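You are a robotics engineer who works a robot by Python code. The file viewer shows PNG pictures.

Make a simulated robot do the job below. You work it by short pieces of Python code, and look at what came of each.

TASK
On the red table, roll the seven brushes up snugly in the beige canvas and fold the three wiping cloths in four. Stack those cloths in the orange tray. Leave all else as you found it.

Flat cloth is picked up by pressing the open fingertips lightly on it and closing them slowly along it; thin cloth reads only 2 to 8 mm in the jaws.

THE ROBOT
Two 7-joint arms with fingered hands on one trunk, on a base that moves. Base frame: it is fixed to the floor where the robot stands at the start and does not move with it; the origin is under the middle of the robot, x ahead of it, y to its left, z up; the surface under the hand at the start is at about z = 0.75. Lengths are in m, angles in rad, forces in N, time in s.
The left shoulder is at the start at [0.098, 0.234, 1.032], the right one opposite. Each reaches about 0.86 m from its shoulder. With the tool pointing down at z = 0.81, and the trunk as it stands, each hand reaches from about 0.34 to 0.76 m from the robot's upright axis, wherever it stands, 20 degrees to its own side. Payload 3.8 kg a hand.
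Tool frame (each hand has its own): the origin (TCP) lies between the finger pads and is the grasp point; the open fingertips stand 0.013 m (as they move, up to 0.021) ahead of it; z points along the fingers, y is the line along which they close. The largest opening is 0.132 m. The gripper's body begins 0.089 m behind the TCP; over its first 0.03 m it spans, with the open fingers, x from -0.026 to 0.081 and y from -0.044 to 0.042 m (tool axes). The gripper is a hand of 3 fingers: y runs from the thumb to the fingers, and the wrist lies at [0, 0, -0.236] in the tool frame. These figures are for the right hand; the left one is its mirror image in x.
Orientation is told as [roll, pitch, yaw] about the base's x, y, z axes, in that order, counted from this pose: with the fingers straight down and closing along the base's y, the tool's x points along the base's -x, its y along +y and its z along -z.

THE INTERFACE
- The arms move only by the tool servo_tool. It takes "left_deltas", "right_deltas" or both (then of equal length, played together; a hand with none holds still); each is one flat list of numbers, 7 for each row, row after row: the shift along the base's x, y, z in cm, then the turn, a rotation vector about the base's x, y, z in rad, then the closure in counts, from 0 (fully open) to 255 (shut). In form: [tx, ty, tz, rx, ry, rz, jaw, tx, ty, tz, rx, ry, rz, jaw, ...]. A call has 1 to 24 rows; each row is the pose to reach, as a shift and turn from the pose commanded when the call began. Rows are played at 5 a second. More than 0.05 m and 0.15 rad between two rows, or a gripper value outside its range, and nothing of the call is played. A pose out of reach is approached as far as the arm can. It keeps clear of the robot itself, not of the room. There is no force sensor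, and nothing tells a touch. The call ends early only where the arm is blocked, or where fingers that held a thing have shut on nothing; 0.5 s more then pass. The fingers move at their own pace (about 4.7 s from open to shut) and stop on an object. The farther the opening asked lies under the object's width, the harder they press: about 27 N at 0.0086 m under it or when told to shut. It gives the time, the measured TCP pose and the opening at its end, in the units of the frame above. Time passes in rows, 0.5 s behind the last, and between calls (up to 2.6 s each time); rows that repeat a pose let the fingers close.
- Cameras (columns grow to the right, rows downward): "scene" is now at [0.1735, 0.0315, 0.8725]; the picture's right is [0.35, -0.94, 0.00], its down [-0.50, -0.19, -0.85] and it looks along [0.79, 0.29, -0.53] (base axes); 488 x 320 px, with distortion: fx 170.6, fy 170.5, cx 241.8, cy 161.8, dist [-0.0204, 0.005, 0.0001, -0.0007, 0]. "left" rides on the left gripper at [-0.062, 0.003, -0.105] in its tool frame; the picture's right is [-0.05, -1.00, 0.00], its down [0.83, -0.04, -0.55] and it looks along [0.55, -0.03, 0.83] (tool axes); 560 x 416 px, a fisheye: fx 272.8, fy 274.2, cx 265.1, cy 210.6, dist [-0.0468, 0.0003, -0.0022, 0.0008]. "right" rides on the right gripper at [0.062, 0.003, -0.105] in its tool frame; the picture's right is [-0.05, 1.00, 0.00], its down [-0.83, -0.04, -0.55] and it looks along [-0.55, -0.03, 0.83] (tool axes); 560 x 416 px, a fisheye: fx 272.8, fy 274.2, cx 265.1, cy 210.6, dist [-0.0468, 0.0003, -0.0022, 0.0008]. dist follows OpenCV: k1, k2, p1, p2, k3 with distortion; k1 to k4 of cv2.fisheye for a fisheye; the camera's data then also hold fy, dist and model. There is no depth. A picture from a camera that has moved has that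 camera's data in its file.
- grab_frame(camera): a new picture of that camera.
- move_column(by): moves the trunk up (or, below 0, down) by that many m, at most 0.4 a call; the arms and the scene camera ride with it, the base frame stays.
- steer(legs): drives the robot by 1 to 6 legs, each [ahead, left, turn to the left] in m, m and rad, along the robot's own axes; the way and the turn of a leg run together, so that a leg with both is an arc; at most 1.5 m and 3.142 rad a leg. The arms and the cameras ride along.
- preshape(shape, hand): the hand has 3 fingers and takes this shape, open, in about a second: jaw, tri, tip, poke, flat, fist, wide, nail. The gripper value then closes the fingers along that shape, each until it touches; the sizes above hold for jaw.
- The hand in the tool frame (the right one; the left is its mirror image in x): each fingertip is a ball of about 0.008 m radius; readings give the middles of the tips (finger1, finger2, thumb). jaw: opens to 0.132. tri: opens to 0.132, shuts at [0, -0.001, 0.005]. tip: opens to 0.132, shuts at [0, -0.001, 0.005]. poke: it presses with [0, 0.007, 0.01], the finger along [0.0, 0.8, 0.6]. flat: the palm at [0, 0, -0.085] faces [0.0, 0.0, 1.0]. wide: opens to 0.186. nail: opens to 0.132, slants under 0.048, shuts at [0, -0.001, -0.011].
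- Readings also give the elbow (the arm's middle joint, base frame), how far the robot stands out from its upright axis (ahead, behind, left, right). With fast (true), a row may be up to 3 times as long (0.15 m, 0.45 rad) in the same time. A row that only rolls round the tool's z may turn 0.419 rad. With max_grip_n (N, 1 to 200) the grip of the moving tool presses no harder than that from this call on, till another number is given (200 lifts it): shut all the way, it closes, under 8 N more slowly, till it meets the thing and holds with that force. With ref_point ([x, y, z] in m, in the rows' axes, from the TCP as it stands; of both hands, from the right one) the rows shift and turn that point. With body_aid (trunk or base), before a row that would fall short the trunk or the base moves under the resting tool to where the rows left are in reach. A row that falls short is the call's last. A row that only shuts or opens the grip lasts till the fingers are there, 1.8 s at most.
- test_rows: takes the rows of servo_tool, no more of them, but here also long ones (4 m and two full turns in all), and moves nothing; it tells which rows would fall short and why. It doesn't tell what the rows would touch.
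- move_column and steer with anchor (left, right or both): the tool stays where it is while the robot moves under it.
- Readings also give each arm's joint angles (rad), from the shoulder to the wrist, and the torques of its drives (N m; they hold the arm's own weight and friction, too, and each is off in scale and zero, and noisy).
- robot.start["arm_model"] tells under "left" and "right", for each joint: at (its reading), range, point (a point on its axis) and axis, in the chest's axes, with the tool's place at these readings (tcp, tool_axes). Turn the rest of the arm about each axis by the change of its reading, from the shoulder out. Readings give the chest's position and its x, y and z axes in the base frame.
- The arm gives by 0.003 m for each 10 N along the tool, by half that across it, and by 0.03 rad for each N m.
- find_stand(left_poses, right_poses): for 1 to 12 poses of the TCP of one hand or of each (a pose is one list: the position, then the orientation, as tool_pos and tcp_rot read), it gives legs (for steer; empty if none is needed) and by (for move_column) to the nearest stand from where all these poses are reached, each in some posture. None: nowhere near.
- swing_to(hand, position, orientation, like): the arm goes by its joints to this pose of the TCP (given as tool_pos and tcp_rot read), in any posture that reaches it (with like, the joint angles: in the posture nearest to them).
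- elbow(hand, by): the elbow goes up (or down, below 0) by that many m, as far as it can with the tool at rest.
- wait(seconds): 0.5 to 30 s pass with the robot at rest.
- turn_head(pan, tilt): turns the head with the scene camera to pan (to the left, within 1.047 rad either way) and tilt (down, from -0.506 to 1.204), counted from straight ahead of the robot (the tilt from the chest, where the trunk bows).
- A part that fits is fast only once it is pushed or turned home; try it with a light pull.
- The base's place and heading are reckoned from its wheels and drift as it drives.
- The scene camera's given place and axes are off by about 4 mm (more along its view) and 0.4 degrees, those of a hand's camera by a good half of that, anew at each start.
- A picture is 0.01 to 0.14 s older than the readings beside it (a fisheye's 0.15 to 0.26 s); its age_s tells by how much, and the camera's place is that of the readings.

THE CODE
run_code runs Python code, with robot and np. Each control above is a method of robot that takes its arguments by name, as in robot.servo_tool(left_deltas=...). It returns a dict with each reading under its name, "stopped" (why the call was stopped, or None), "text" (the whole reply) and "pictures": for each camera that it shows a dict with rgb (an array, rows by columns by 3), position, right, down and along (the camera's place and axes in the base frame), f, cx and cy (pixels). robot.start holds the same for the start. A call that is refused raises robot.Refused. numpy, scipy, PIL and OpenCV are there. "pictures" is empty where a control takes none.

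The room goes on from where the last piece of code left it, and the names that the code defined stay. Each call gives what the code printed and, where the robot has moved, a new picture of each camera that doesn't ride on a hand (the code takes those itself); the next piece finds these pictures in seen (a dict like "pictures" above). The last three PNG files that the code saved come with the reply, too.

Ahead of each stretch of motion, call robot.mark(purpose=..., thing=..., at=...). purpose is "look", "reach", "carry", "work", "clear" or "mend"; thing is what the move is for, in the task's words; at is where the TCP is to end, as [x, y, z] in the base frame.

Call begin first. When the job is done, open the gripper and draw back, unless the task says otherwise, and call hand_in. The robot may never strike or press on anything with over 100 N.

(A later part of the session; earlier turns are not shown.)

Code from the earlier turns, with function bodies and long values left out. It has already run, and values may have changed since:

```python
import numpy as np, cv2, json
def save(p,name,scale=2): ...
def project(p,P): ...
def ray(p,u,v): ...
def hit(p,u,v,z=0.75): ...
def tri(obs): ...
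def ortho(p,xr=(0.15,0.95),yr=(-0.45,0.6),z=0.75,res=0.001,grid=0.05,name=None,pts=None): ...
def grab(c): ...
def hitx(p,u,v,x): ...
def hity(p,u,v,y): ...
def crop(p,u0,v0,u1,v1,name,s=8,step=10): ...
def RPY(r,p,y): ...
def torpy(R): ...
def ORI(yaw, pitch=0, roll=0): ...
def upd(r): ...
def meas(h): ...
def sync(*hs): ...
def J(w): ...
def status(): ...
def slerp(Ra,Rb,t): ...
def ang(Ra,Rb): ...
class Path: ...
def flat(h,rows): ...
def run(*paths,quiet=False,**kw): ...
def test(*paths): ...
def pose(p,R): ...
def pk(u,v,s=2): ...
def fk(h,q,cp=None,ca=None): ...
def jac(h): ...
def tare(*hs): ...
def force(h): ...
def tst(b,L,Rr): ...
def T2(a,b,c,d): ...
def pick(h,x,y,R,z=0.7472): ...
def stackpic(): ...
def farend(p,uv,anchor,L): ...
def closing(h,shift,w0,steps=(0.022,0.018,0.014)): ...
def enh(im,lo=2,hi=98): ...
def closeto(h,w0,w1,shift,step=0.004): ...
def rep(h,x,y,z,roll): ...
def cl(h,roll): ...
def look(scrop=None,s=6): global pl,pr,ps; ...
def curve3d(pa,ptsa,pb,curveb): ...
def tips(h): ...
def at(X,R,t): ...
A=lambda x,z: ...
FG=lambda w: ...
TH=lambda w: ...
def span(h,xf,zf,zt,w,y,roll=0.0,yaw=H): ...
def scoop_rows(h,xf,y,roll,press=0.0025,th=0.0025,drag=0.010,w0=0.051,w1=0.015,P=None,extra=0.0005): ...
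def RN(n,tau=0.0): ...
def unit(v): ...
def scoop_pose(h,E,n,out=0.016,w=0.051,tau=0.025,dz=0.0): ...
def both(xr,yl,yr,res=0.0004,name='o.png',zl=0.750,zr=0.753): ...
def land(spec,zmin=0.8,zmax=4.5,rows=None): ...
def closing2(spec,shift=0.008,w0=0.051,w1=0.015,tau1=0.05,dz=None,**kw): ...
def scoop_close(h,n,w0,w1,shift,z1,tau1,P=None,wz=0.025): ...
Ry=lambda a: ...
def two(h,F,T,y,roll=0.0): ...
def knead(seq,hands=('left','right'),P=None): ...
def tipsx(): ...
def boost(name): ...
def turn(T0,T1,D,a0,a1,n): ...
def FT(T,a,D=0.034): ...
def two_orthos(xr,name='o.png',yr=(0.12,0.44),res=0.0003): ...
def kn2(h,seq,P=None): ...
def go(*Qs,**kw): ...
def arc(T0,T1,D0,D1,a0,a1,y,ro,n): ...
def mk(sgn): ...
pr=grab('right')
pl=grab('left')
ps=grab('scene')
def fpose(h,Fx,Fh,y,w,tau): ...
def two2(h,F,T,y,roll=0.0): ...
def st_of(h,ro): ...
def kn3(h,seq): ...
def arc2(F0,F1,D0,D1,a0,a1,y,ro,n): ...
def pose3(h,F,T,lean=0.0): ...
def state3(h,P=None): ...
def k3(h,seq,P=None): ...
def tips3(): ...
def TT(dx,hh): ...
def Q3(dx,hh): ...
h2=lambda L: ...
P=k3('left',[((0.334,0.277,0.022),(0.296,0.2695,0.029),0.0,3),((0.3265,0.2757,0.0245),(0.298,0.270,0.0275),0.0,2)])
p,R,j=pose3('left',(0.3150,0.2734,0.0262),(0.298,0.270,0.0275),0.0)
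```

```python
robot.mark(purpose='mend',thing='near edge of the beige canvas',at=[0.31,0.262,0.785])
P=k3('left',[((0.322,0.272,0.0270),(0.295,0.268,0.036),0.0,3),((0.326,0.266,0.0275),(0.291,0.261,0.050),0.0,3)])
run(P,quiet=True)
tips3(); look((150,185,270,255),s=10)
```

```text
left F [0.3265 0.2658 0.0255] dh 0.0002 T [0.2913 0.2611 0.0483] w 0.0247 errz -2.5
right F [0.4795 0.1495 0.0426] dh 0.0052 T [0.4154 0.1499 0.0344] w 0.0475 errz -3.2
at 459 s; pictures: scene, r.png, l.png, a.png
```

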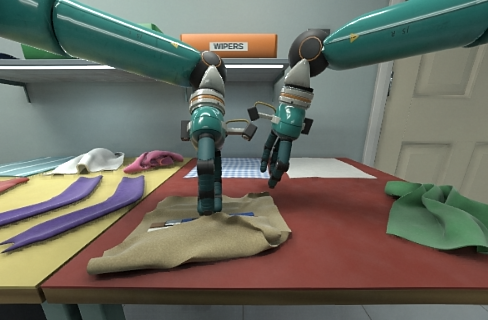

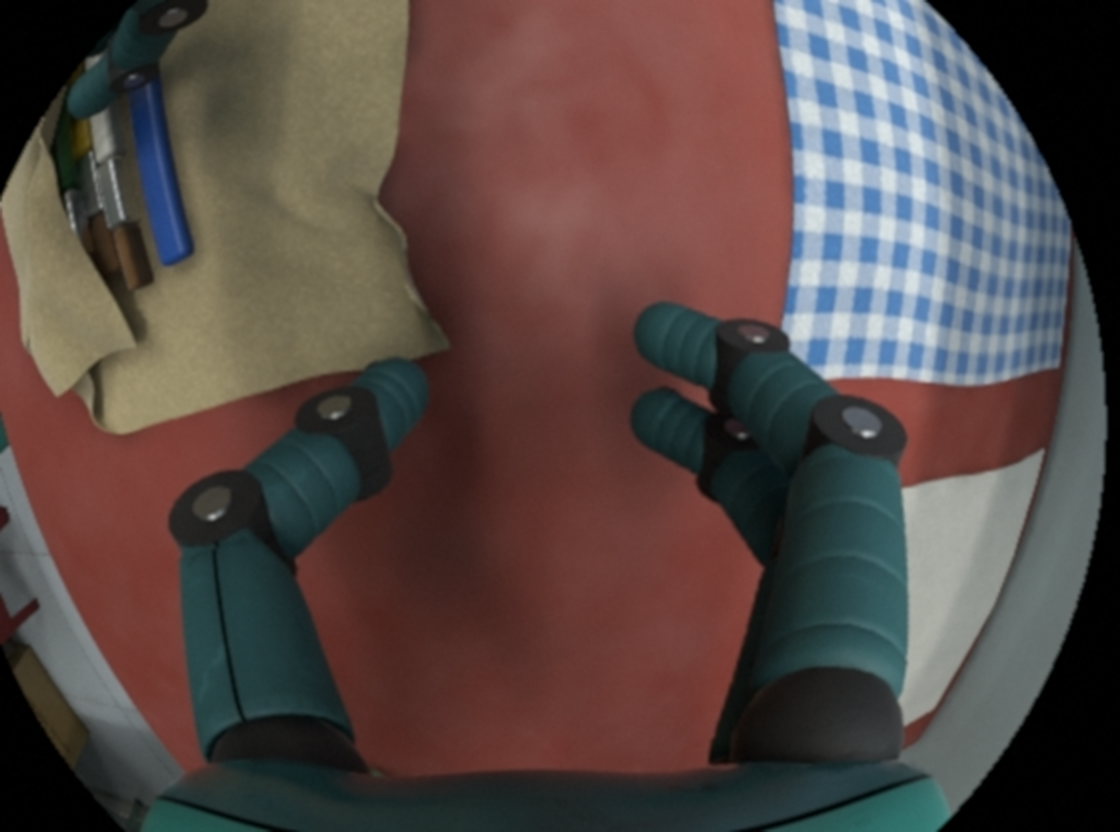

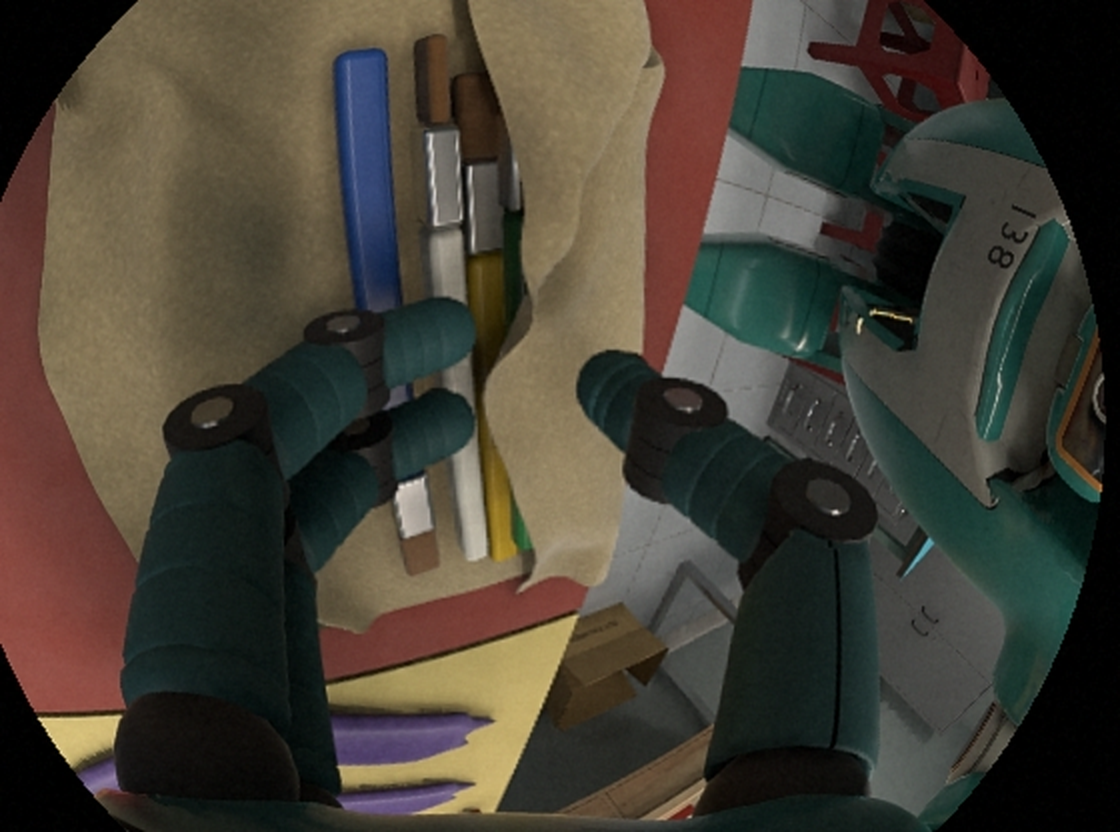

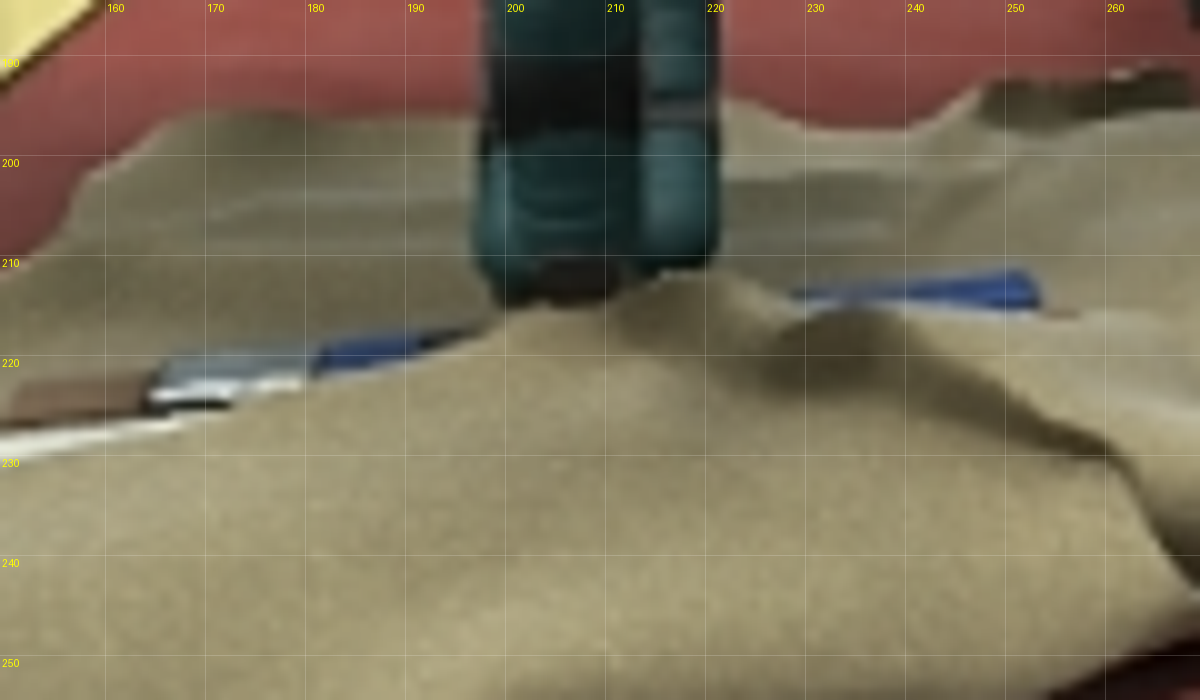

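```python
print('near L-S'); _=curve3d(pl,h2([(522,510),(505,470),(490,430),(485,395),(497,360),(515,325),(527,290),(524,240),(520,190),(508,120)]),ps,[(170,226),(180,222),(190,220),(197,218),(202,215.5),(208,215),(213,213),(219,211.5),(224,213),(229,216),(236,215.5),(245,216)])
print('near L-R'); _=curve3d(pl,h2([(497,360),(515,325),(527,290),(524,240),(520,190),(508,120)]),pr,h2([(60,100),(54,120),(48,150),(55,180),(72,220),(100,275),(135,345)]))
for n,(a,b) in {'white':((445,228),(104,160)),'yellow':((486,253),(82,155)),'green':((513,212),(68,192))}.items():
    print(n,tri([(pl,*h2([a])[0]),(pr,*h2([b])[0])]))
```

```text
near L-S
(260.75, 254.75) [0.2934 0.3158 0.7685] 0.0015
(252.25, 234.75) [0.3021 0.2999 0.7689] 0.0001
(244.75, 214.75) [0.3089 0.2857 0.7686] 0.0001
(242.25, 197.25) [0.3138 0.2728 0.7715] 0.0001
(248.25, 179.75) [0.3133 0.2623 0.7738] 0.0
(257.25, 162.25) [0.3126 0.2516 0.778 ] 0.0001
(263.25, 144.75) [0.311  0.2435 0.778 ] 0.0001
(261.75, 119.75) [0.3106 0.2332 0.7725] 0.0001
(259.75, 94.75) [0.3133 0.2216 0.7715] 0.0001
(253.75, 59.75) [0.3175 0.2082 0.7683] 0.002
near L-R
(248.25, 179.75) [0.3274 0.2478 0.7961] 0.0029
(257.25, 162.25) [0.3165 0.2492 0.7841] 0.0
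(263.25, 144.75) [0.3168 0.2405 0.7868] 0.0001
(261.75, 119.75) [0.3249 0.2281 0.7955] 0.0
(259.75, 94.75) [0.3257 0.2196 0.7925] 0.0
(253.75, 59.75) [0.326  0.2068 0.7842] 0.0
white (array([0.32931217, 0.22919635, 0.77177765]), [0.0021347516037555415, 0.0021347516037555337])
yellow (array([0.31846438, 0.23465436, 0.77117523]), [0.002185687302450408, 0.002185687302450332])
green (array([0.31449644, 0.224062  , 0.77391534]), [0.002689216440069569, 0.002689216440069628])
at 459 s; pictures: none, as the robot has not moved
```

```python
robot.mark(purpose='reach',thing='near edge of the beige canvas',at=[0.285,0.258,0.797])
def FT(x,y,h,a=0.57,D=0.041,yaw=0.0):
    return (x,y,h),(x-D*np.cos(a)*np.cos(yaw),y-D*np.cos(a)*np.sin(yaw),h+D*np.sin(a))
P=k3('left',[(*FT(0.324,0.258,0.0262),0.0,1),(*FT(0.316,0.257,0.0258),0.0,2),(*FT(0.308,0.257,0.030),0.0,2),(*FT(0.299,0.259,0.038),0.0,2),(*FT(0.291,0.262,0.044),0.0,2)])
run(P,quiet=True)
tips3(); look((150,185,270,255),s=10)
```

```text
left F [0.2918 0.2621 0.0427] dh 0.0002 T [0.2574 0.2622 0.0637] w 0.0236 errz -1.6
right F [0.4794 0.1494 0.0426] dh 0.0052 T [0.4153 0.1498 0.0344] w 0.0475 errz -3.2
at 461 s; pictures: scene, r.png, l.png, a.png
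```

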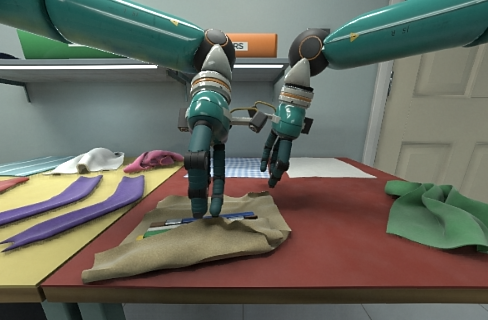

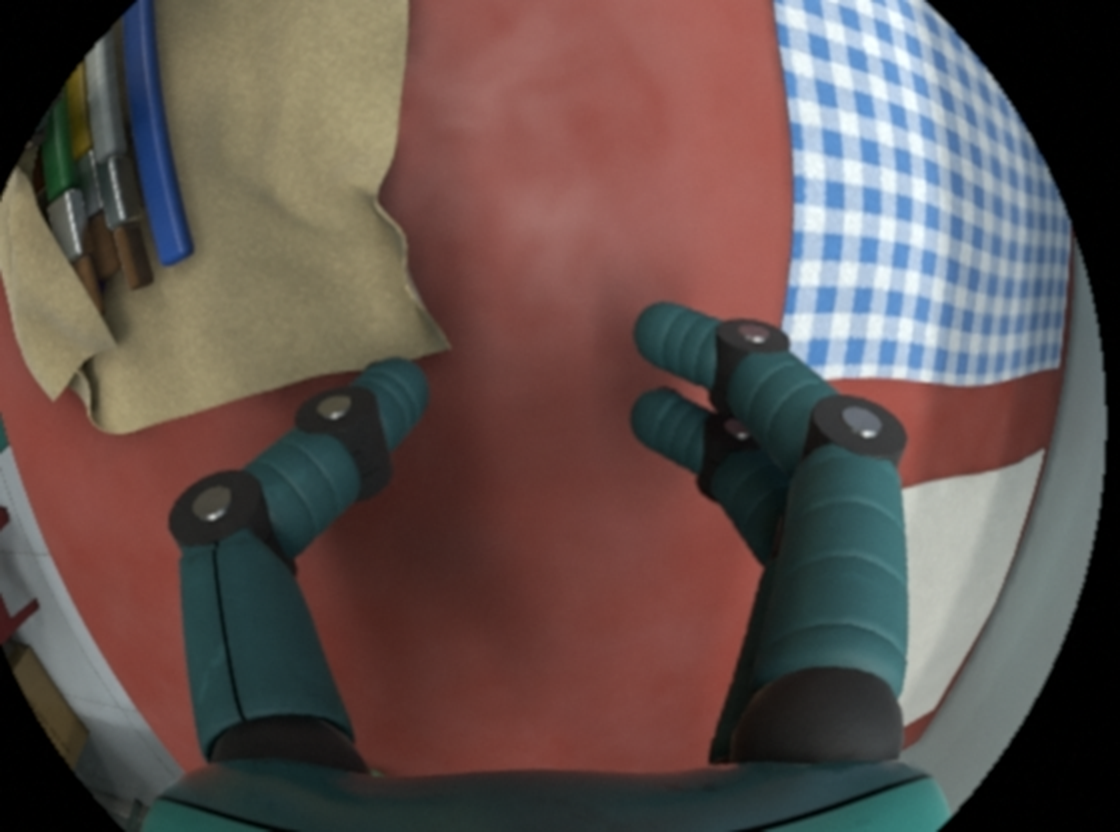

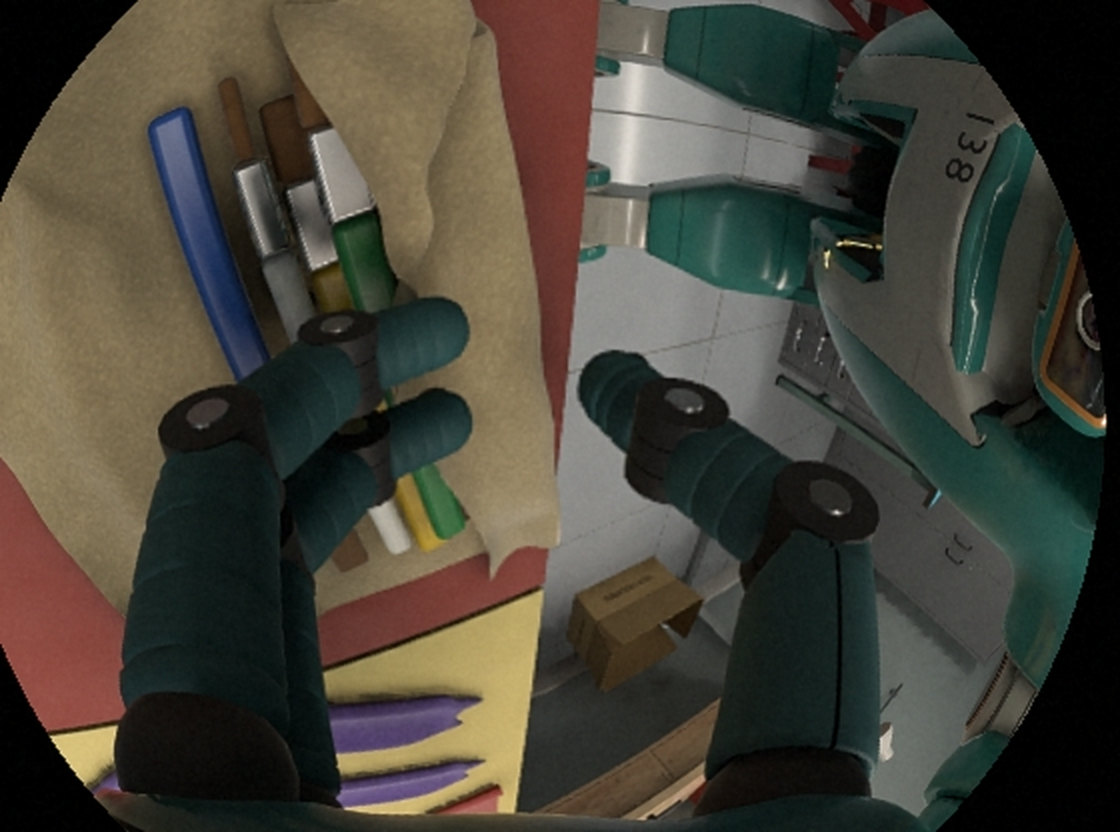

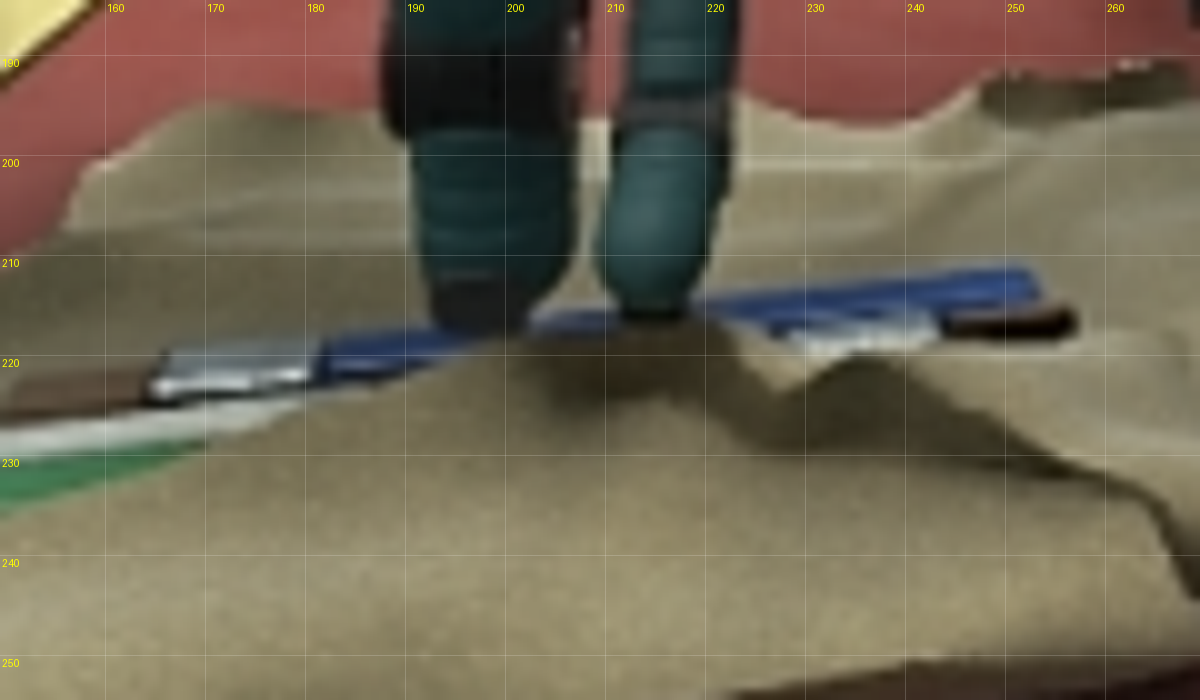

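```python
print('near L-S'); _=curve3d(pl,h2([(470,525),(440,470),(388,395),(398,285),(385,240),(368,200),(335,130)]),ps,[(150,236),(160,233),(170,229),(180,225),(190,222),(196,219),(200,218.3),(210,217),(220,216.5),(223,219.5),(228,222),(236,220),(246,219.5),(258,218)])
for n,(a,b) in {'white':((275,255),(236,217)),'blueend':((168,115),(252.5,212.5))}.items():
    print(n,tri([(pl,*h2([a])[0]),(ps,*b)]))
crop(pl,150,90,290,300,'b.png',s=5)
ortho(pl,xr=(0.2,0.40),yr=(0.13,0.42),z=0.7475+0.012,res=0.0003,grid=0.02,name='ol.png',pts=list(tips('left')))
```

```text
near L-S
(234.75, 262.25) [0.2753 0.3351 0.7655] 0.0021
(219.75, 234.75) [0.286  0.3068 0.7689] 0.0001
(193.75, 197.25) [0.3012 0.2733 0.7736] 0.0001
(198.75, 142.25) [0.2972 0.2429 0.776 ] 0.0001
(192.25, 119.75) [0.2982 0.2331 0.77  ] 0.0
(183.75, 99.75) [0.3021 0.2228 0.7703] 0.0001
(167.25, 64.75) [0.3088 0.2052 0.7672] 0.0
white (array([0.32399604, 0.22881453, 0.76272821]), [0.004781513792478862, 0.004781513792478934])
blueend (array([0.34904536, 0.19521984, 0.75418754]), [0.001523762030401862, 0.001523762030401949])
at 461 s; pictures: b.png, ol.png
```

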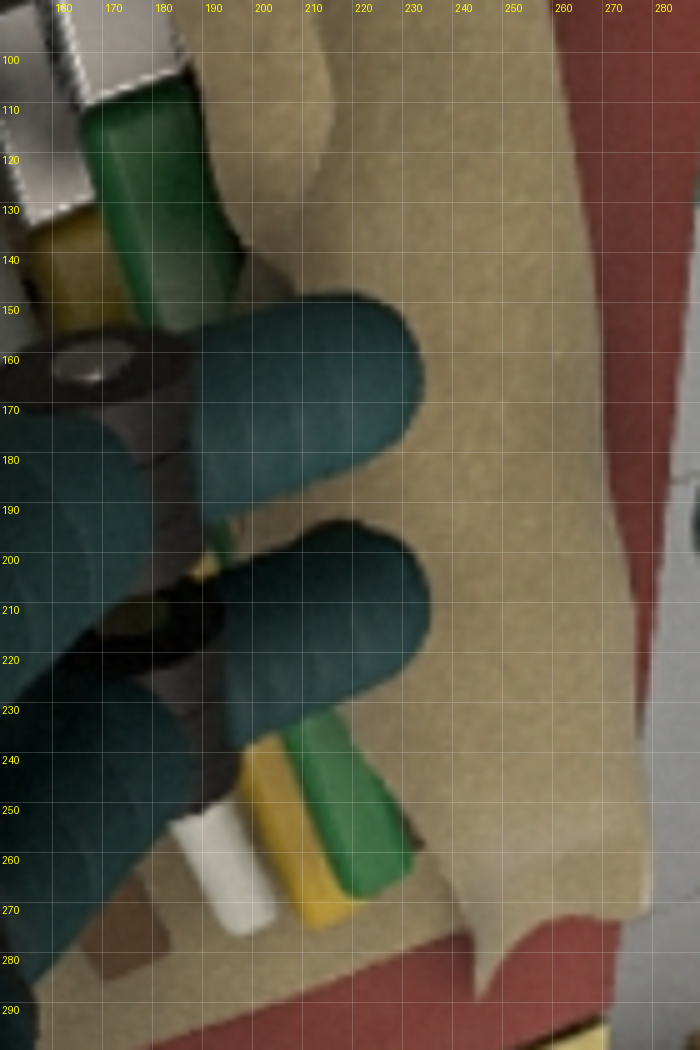

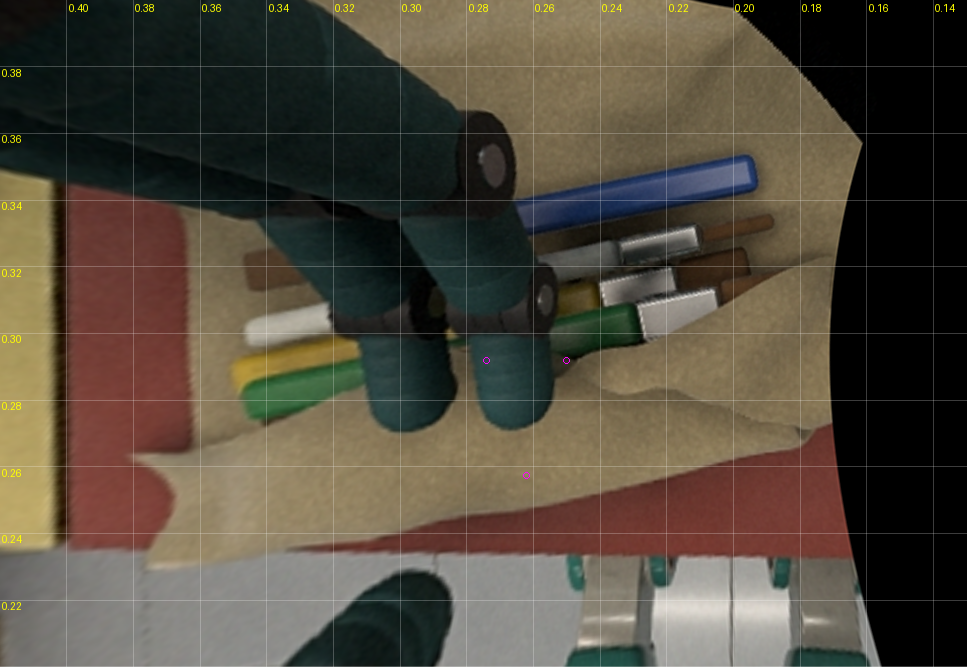

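```python
PL=Path('left'); 
p1,R1,j1=pose3('left',(0.312,0.335,0.085),(0.268,0.335,0.087),-0.1)
PL.to(p1,R1,j1,via=[PL.p+[0,0.01,0.04]],n=6).hold(3)
PR=Path('right').hold(3)
p2,R2,j2=pose3('right',(0.447,0.262,0.030),(0.397,0.255,0.031),0.0)
PR.to(p2,R2,j2,via=[(PR.p+p2)/2+[0,0,0.015]],n=6)
r=test(PL,PR)
if 'every row' in r['text']:
    robot.mark(purpose='reach',thing='far edge of the beige canvas',at=p2.round(3).tolist())
    run(PL,PR,quiet=True); tips3(); look((150,175,290,255),s=8)
```

```text
every row is in reach
left fingertips at the last pose, as now bent (base frame): [[0.311, 0.323, 0.832], [0.311, 0.347, 0.83], [0.27, 0.335, 0.832]]
right fingertips at the last pose, as now bent (base frame): [[0.453, 0.274, 0.778], [0.457, 0.251, 0.778], [0.391, 0.254, 0.779]]
left F [0.3117 0.3348 0.0833] dh 0.0013 T [0.2681 0.3345 0.0858] w 0.0265 errz -1.8
right F [0.4484 0.2612 0.0276] dh -0.0001 T [0.3975 0.2539 0.0274] w 0.0347 errz -3.2
at 463 s; pictures: scene, r.png, l.png, a.png
```

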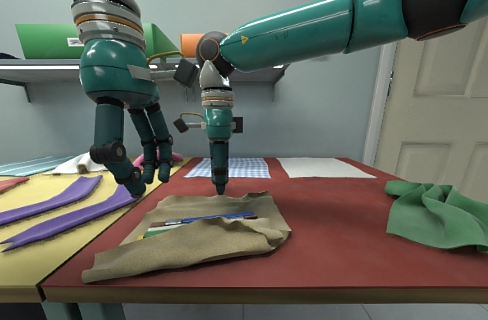

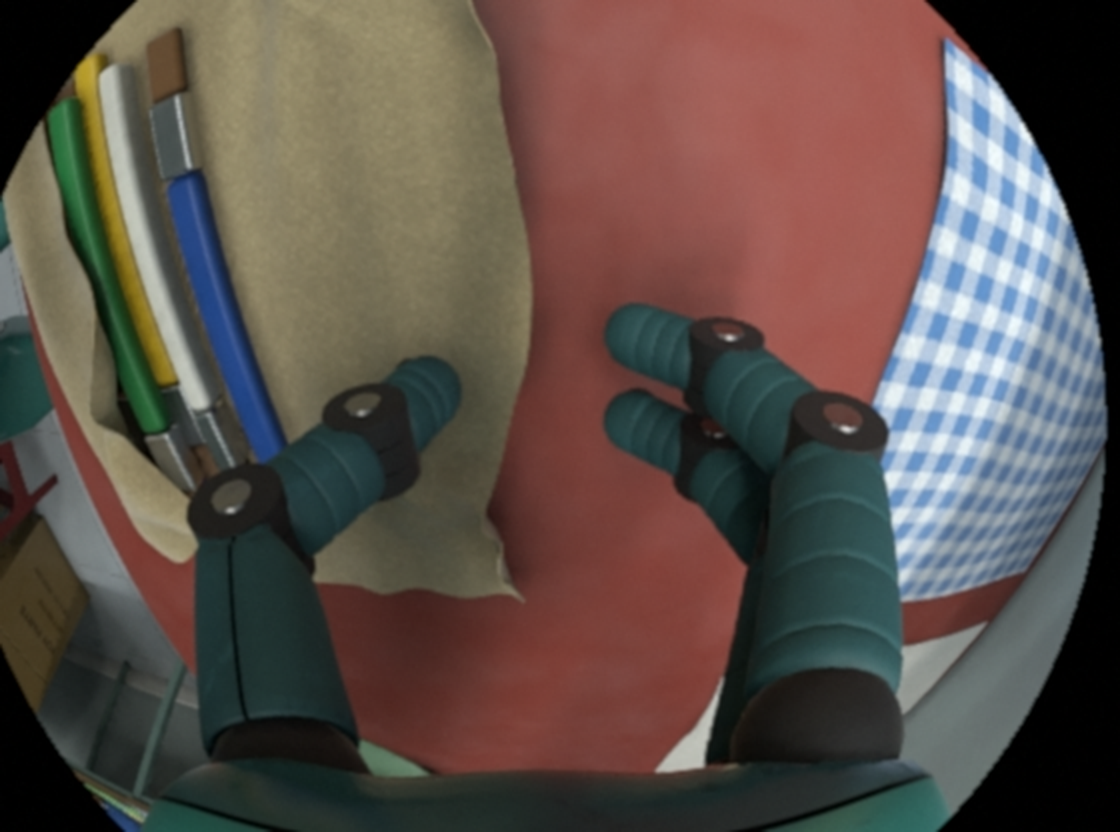

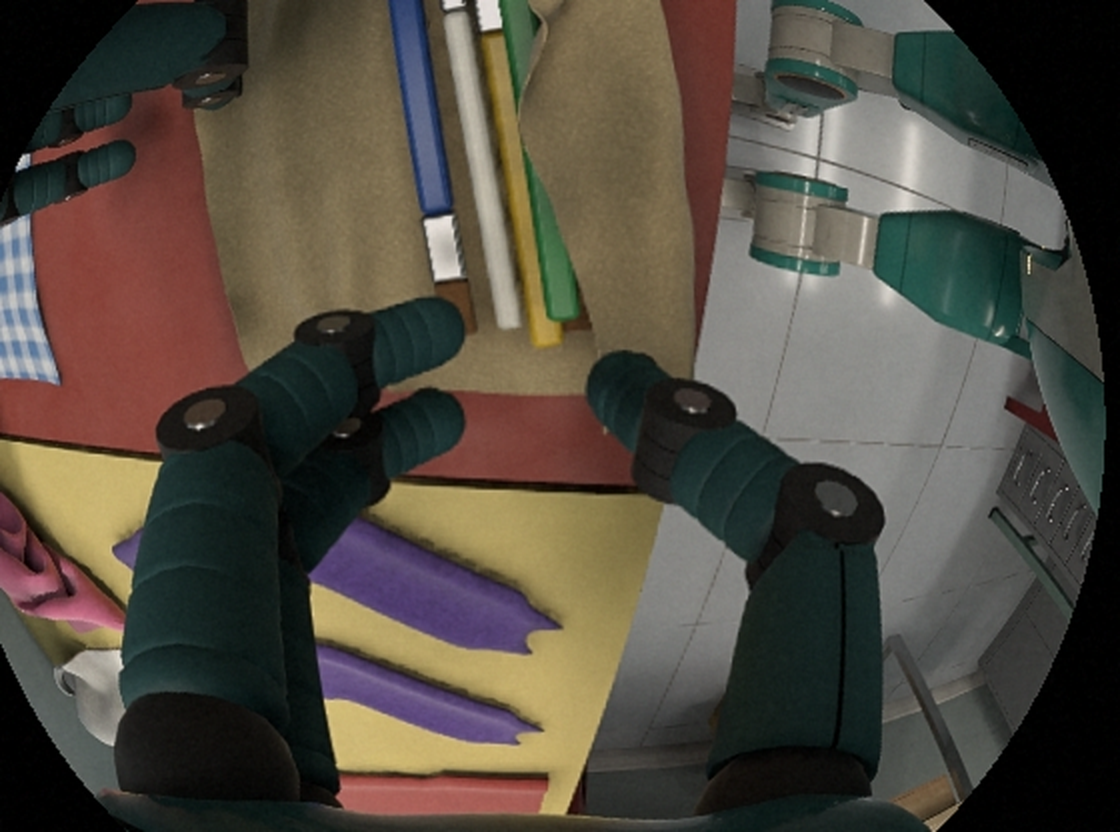

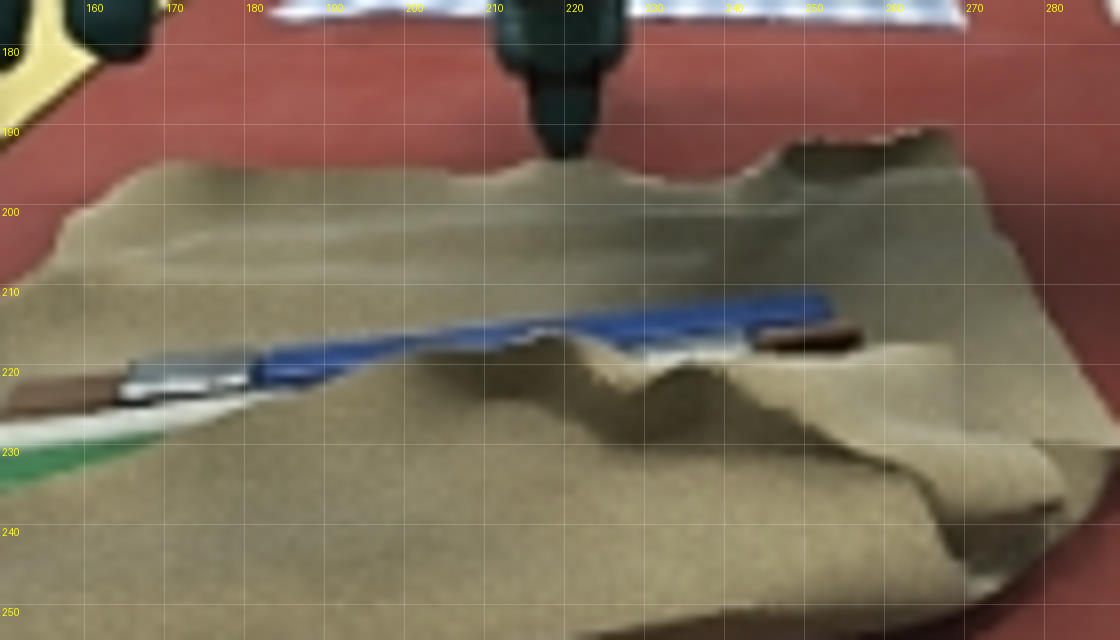

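```python
ortho(pr,xr=(0.24,0.48),yr=(0.13,0.42),z=0.752,res=0.0003,grid=0.02,name='or.png',pts=list(tips('right')))
print('far R-S'); _=curve3d(pr,h2([(500,80),(515,170),(530,250),(530,330),(520,385),(505,440),(490,500)]),ps,[(166,195),(171,194.7),(185,195.5),(200,195.5),(209,196.5),(215,195),(220,194),(226,195),(232,197),(240,197.5),(244,195.5),(247,193)])
```

```text
far R-S
(249.75, 39.75) [0.4108 0.3242 0.7565] 0.0
(257.25, 84.75) [0.416  0.3017 0.7541] 0.0002
(264.75, 124.75) [0.4215 0.2802 0.7505] 0.0002
(264.75, 164.75) [0.4234 0.2584 0.7535] 0.0
(259.75, 192.25) [0.4223 0.238  0.7483] 0.0001
(252.25, 219.75) [0.4191 0.2179 0.7485] 0.0001
(244.75, 249.75) [0.4154 0.2038 0.7605] 0.0005
at 463 s; pictures: or.png
```

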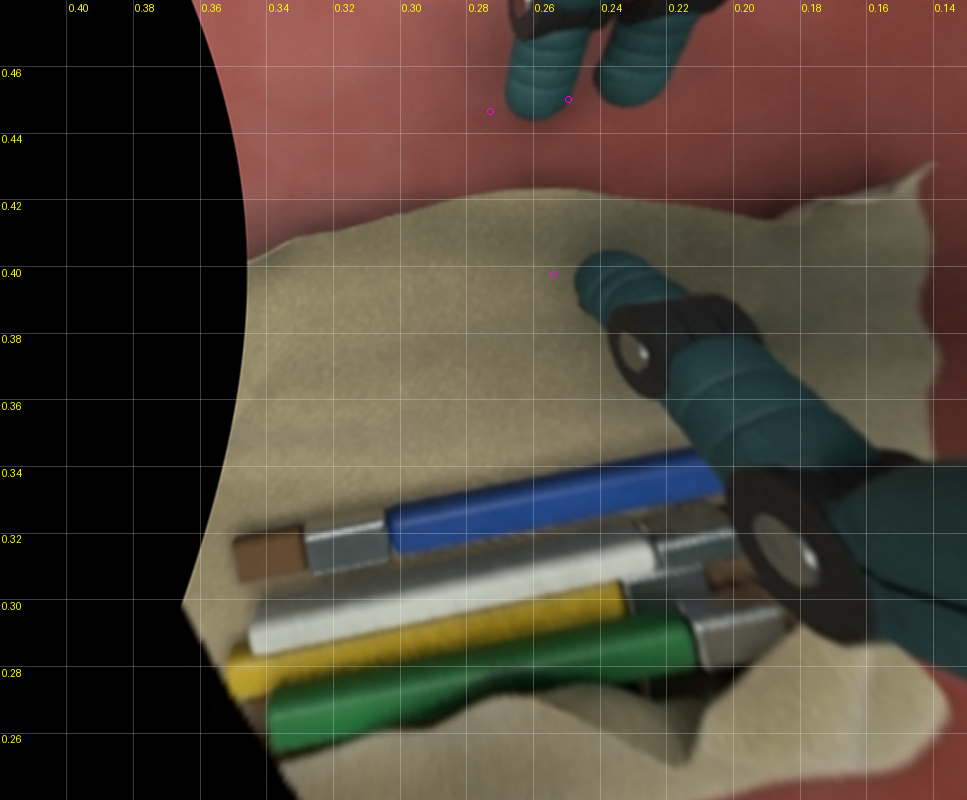

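```python
robot.mark(purpose='reach',thing='far edge of the beige canvas',at=[0.40,0.270,0.76])
P=k3('right',[((0.438,0.2735,0.014),(0.383,0.268,0.016),0.0,2),((0.437,0.2735,0.0050),(0.383,0.268,0.0072),0.0,2)])
run(P,quiet=True); tips3()
P=k3('right',[((0.4165,0.2715,0.0050),(0.385,0.2683,0.0072),0.0,6)])
run(P,quiet=True); tips3(); look((170,175,270,225),s=12)
```

```text
left F [0.3114 0.3347 0.0835] dh 0.0013 T [0.2677 0.3344 0.0858] w 0.0265 errz -1.7
right F [0.4396 0.2731 0.007 ] dh 0.0013 T [0.3847 0.2678 0.0088] w 0.0392 errz 1.7
left F [0.3114 0.3349 0.0836] dh 0.0013 T [0.2678 0.3346 0.0859] w 0.0265 errz -1.6
right F [0.4192 0.2718 0.007 ] dh 0.0 T [0.3887 0.2688 0.0096] w 0.022 errz 0.5
at 466 s; pictures: scene, r.png, l.png, a.png
```

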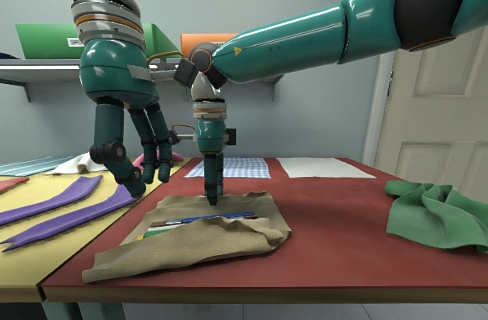

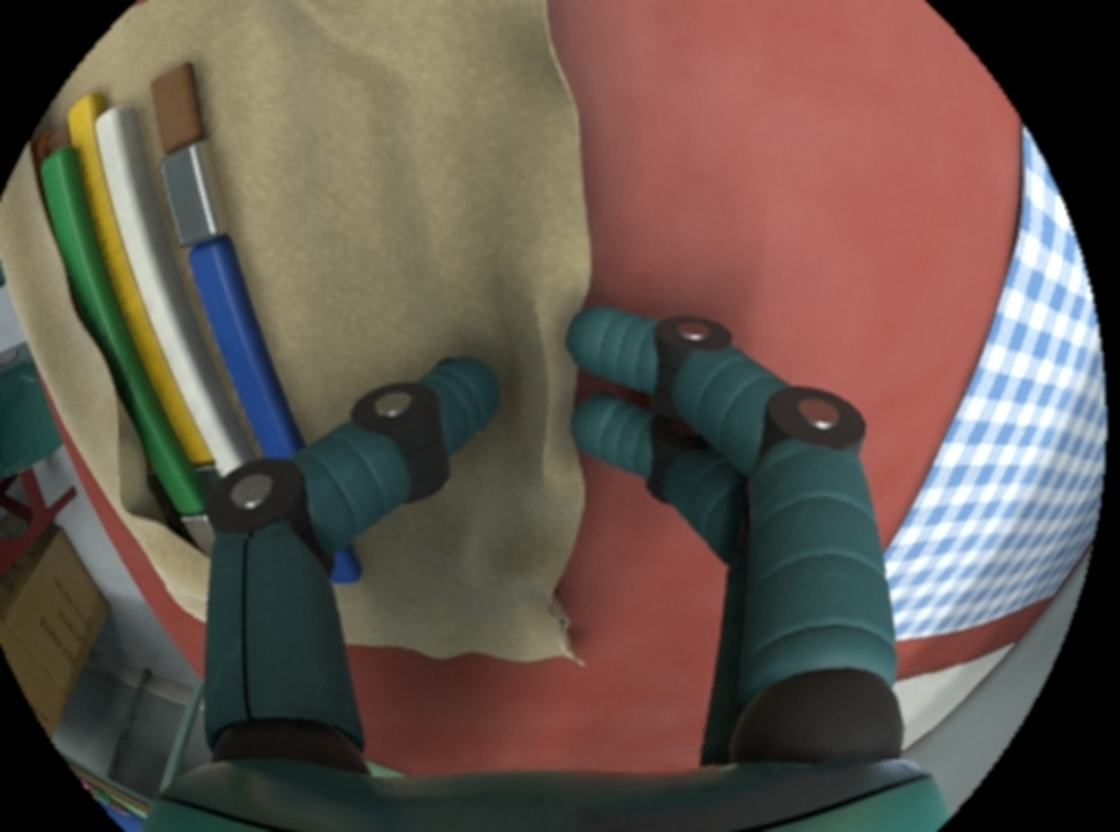

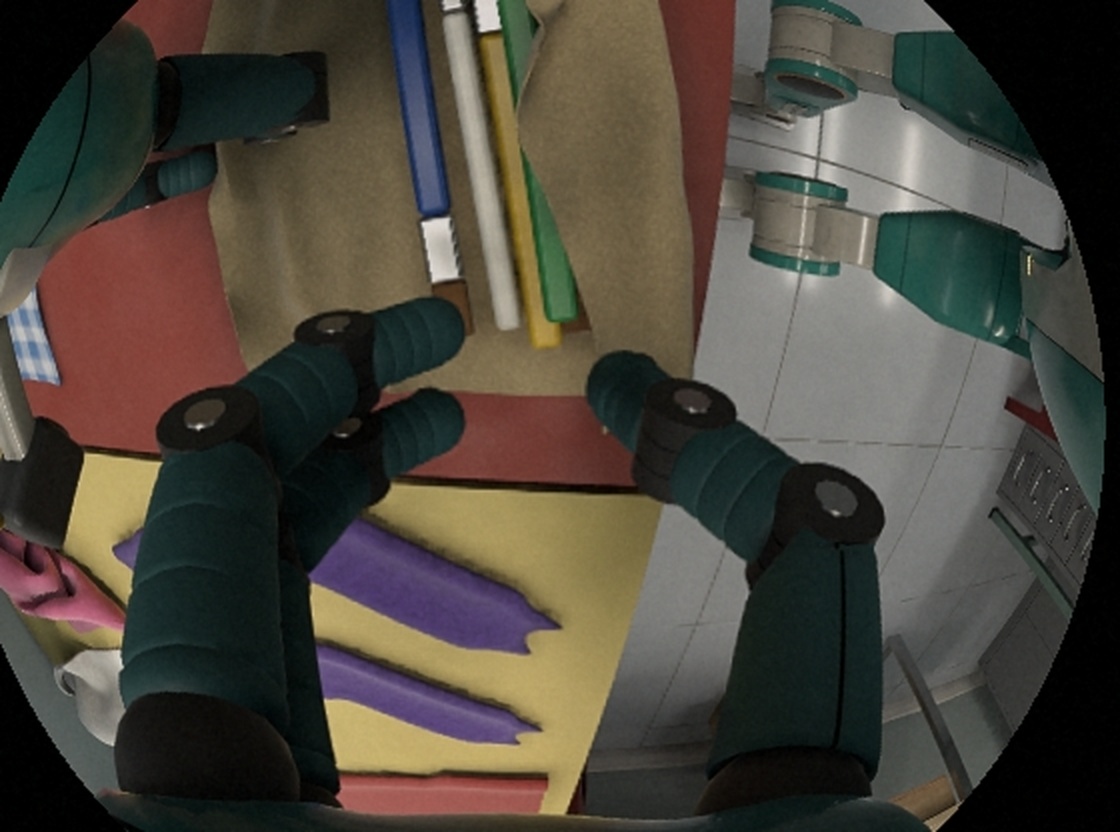

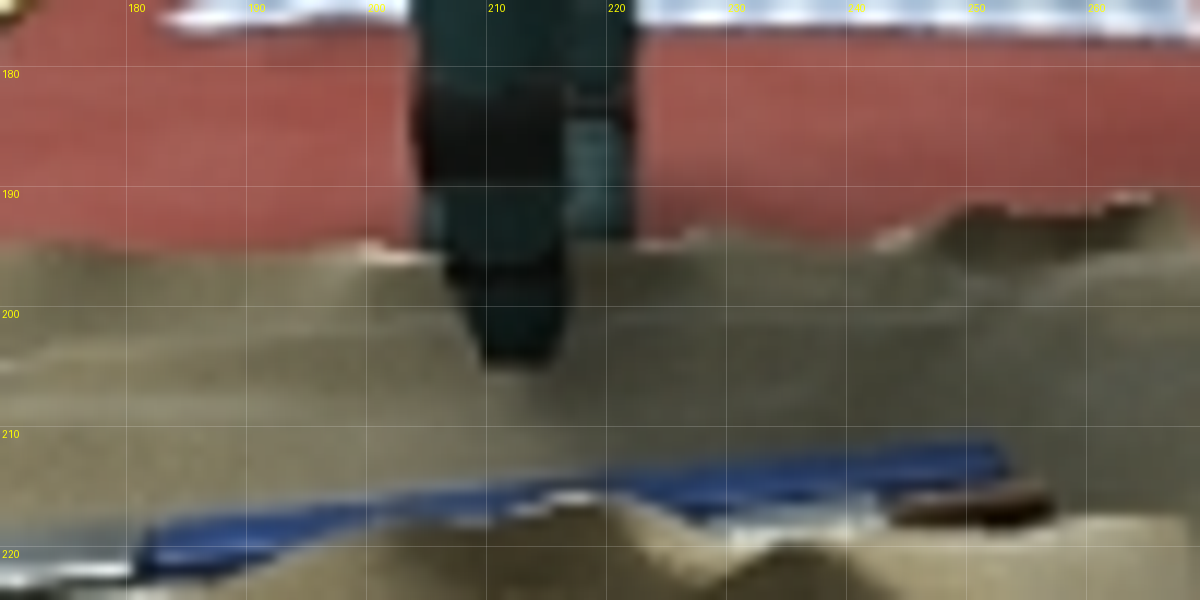

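```python
p,R,j=pose3('right',(0.4045,0.2703,0.0052),(0.3875,0.2686,0.0072),0.0)
P=Path('right').to(p,R,255,n=3,jnow=True).hold(2)
run(P,max_grip_n=20,quiet=True); tips3(); look((170,175,270,225),s=12); crop(pr,215,140,335,250,'b.png',s=7)
```

```text
left F [0.3117 0.3349 0.0834] dh 0.0013 T [0.2681 0.3346 0.0859] w 0.0265 errz -1.7
right F [0.4054 0.27   0.0068] dh -0.0005 T [0.3935 0.269  0.0101] w 0.0077 errz -0.6
at 468 s; pictures: scene, l.png, a.png, b.png
```

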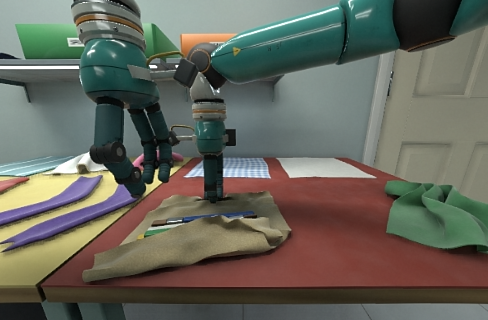

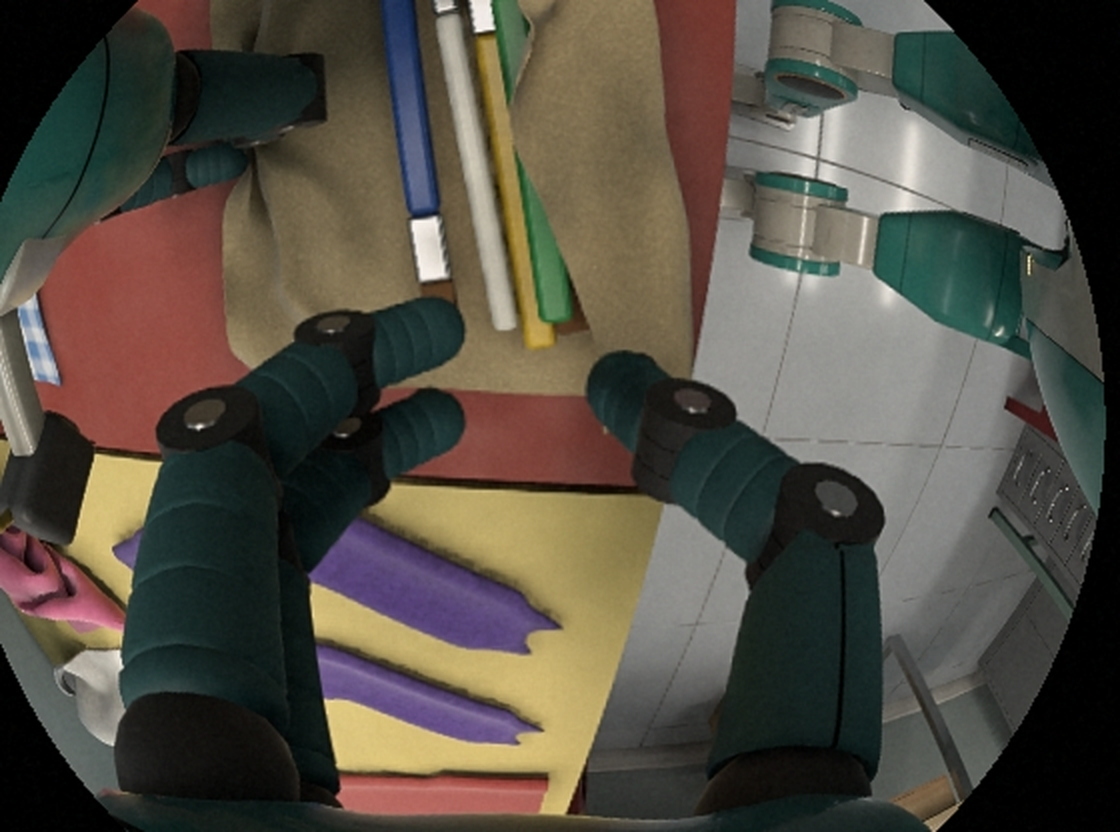

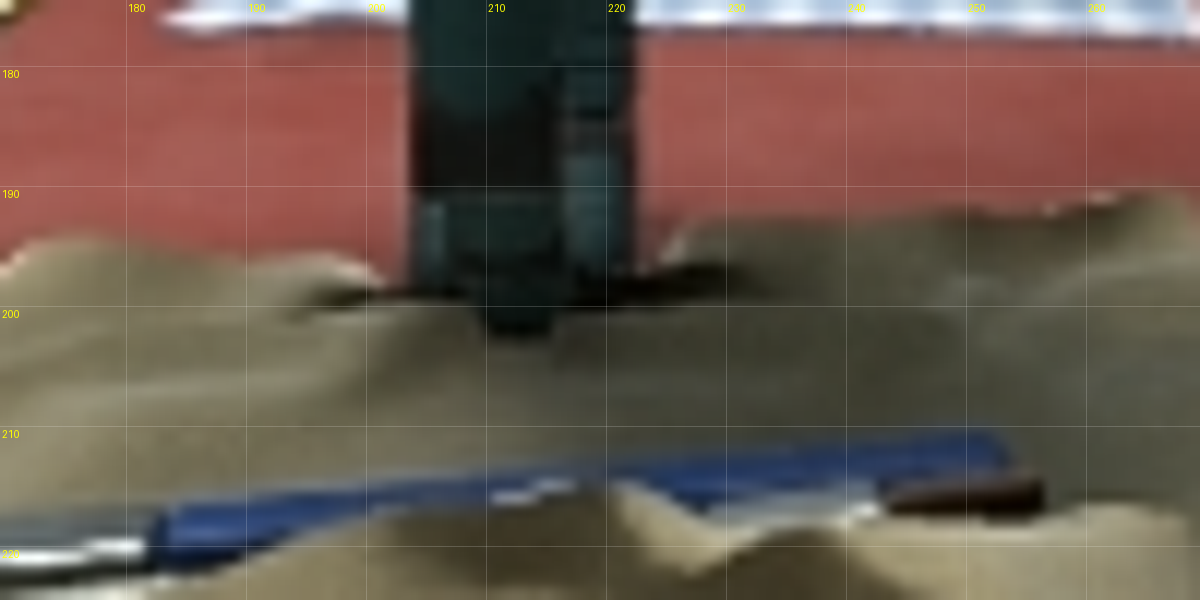

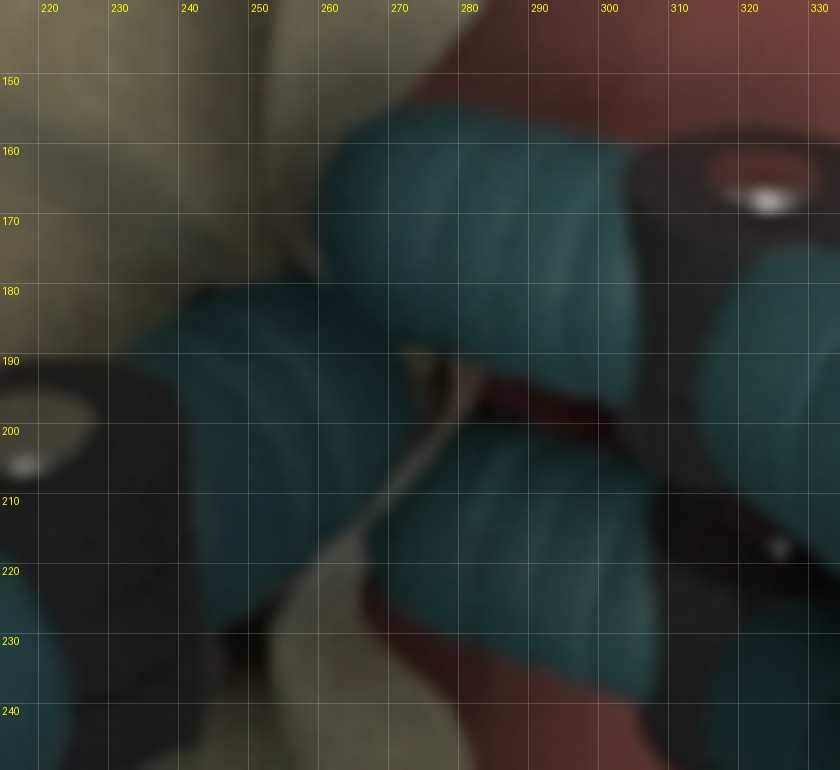

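```python
def HP(h,x,y,ht,a=0.0,yaw=0.0,lean=0.0):
    """closed-hand pose: pinch point at (x,y,ht); a>0 = wrist ahead (fingers lower than thumb)"""
    e=np.array([np.cos(a)*np.cos(yaw),np.cos(a)*np.sin(yaw),-np.sin(a)])*0.0086
    c=np.array([x,y,ht]); p,R,_=pose3(h,c+e,c-e,lean); return p,R
robot.mark(purpose='work',thing='beige canvas',at=[0.468,0.27,0.78])
PR=Path('right')
PR.to(*HP('right',0.403,0.270,0.017,0.05,0.09),n=2)
PR.to(*HP('right',0.470,0.270,0.026,0.45,0.09),n=8)
PL=Path('left').hold(2)
p1,R1,j1=pose3('left',(0.352,0.375,0.062),(0.305,0.368,0.064),-0.1)
PL.to(p1,R1,j1,n=8)
r=test(PL,PR)
if 'every row' in r['text']:
    run(PL,PR,quiet=True); tips3(); look((130,165,290,245),s=8)
```

```text
right hand would fall short: row 10 (row 10: the arm is stretched; short by 0.005 m and 0.017 rad; the last pose is in reach with the trunk moved by -0.05 m; with body_aid the robot looks for a place from which the rows are in reach)
left fingertips at the last pose, as now bent (base frame): [[0.352, 0.363, 0.809], [0.348, 0.387, 0.807], [0.308, 0.369, 0.809]]
right fingertips at the last pose, as now bent (base frame): [[0.476, 0.282, 0.773], [0.48, 0.258, 0.772], [0.468, 0.269, 0.78]]
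at 468 s; pictures: scene
```

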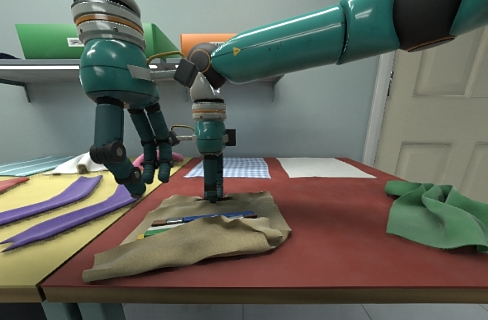

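```python
PR=Path('right')
PR.to(*HP('right',0.403,0.270,0.017,0.05,0.09),n=2)
PR.to(*HP('right',0.470,0.270,0.026,0.25,0.09,0.15),n=8)
PL=Path('left').hold(2)
p1,R1,j1=pose3('left',(0.352,0.375,0.062),(0.305,0.368,0.064),-0.1)
PL.to(p1,R1,j1,n=8)
r=test(PL,PR)
if 'every row' in r['text']:
    run(PL,PR,quiet=True); tips3(); look((130,165,290,245),s=8)
```

```text
every row is in reach
left fingertips at the last pose, as now bent (base frame): [[0.352, 0.363, 0.809], [0.348, 0.387, 0.807], [0.308, 0.369, 0.809]]
right fingertips at the last pose, as now bent (base frame): [[0.477, 0.282, 0.776], [0.48, 0.258, 0.772], [0.467, 0.269, 0.779]]
left F [0.3518 0.3757 0.0607] dh 0.0031 T [0.3054 0.3676 0.0624] w 0.0295 errz -1.9
right F [0.4776 0.2698 0.0235] dh 0.0028 T [0.4671 0.2686 0.0278] w 0.005 errz -3.1
at 470 s; pictures: scene, r.png, l.png, a.png
```

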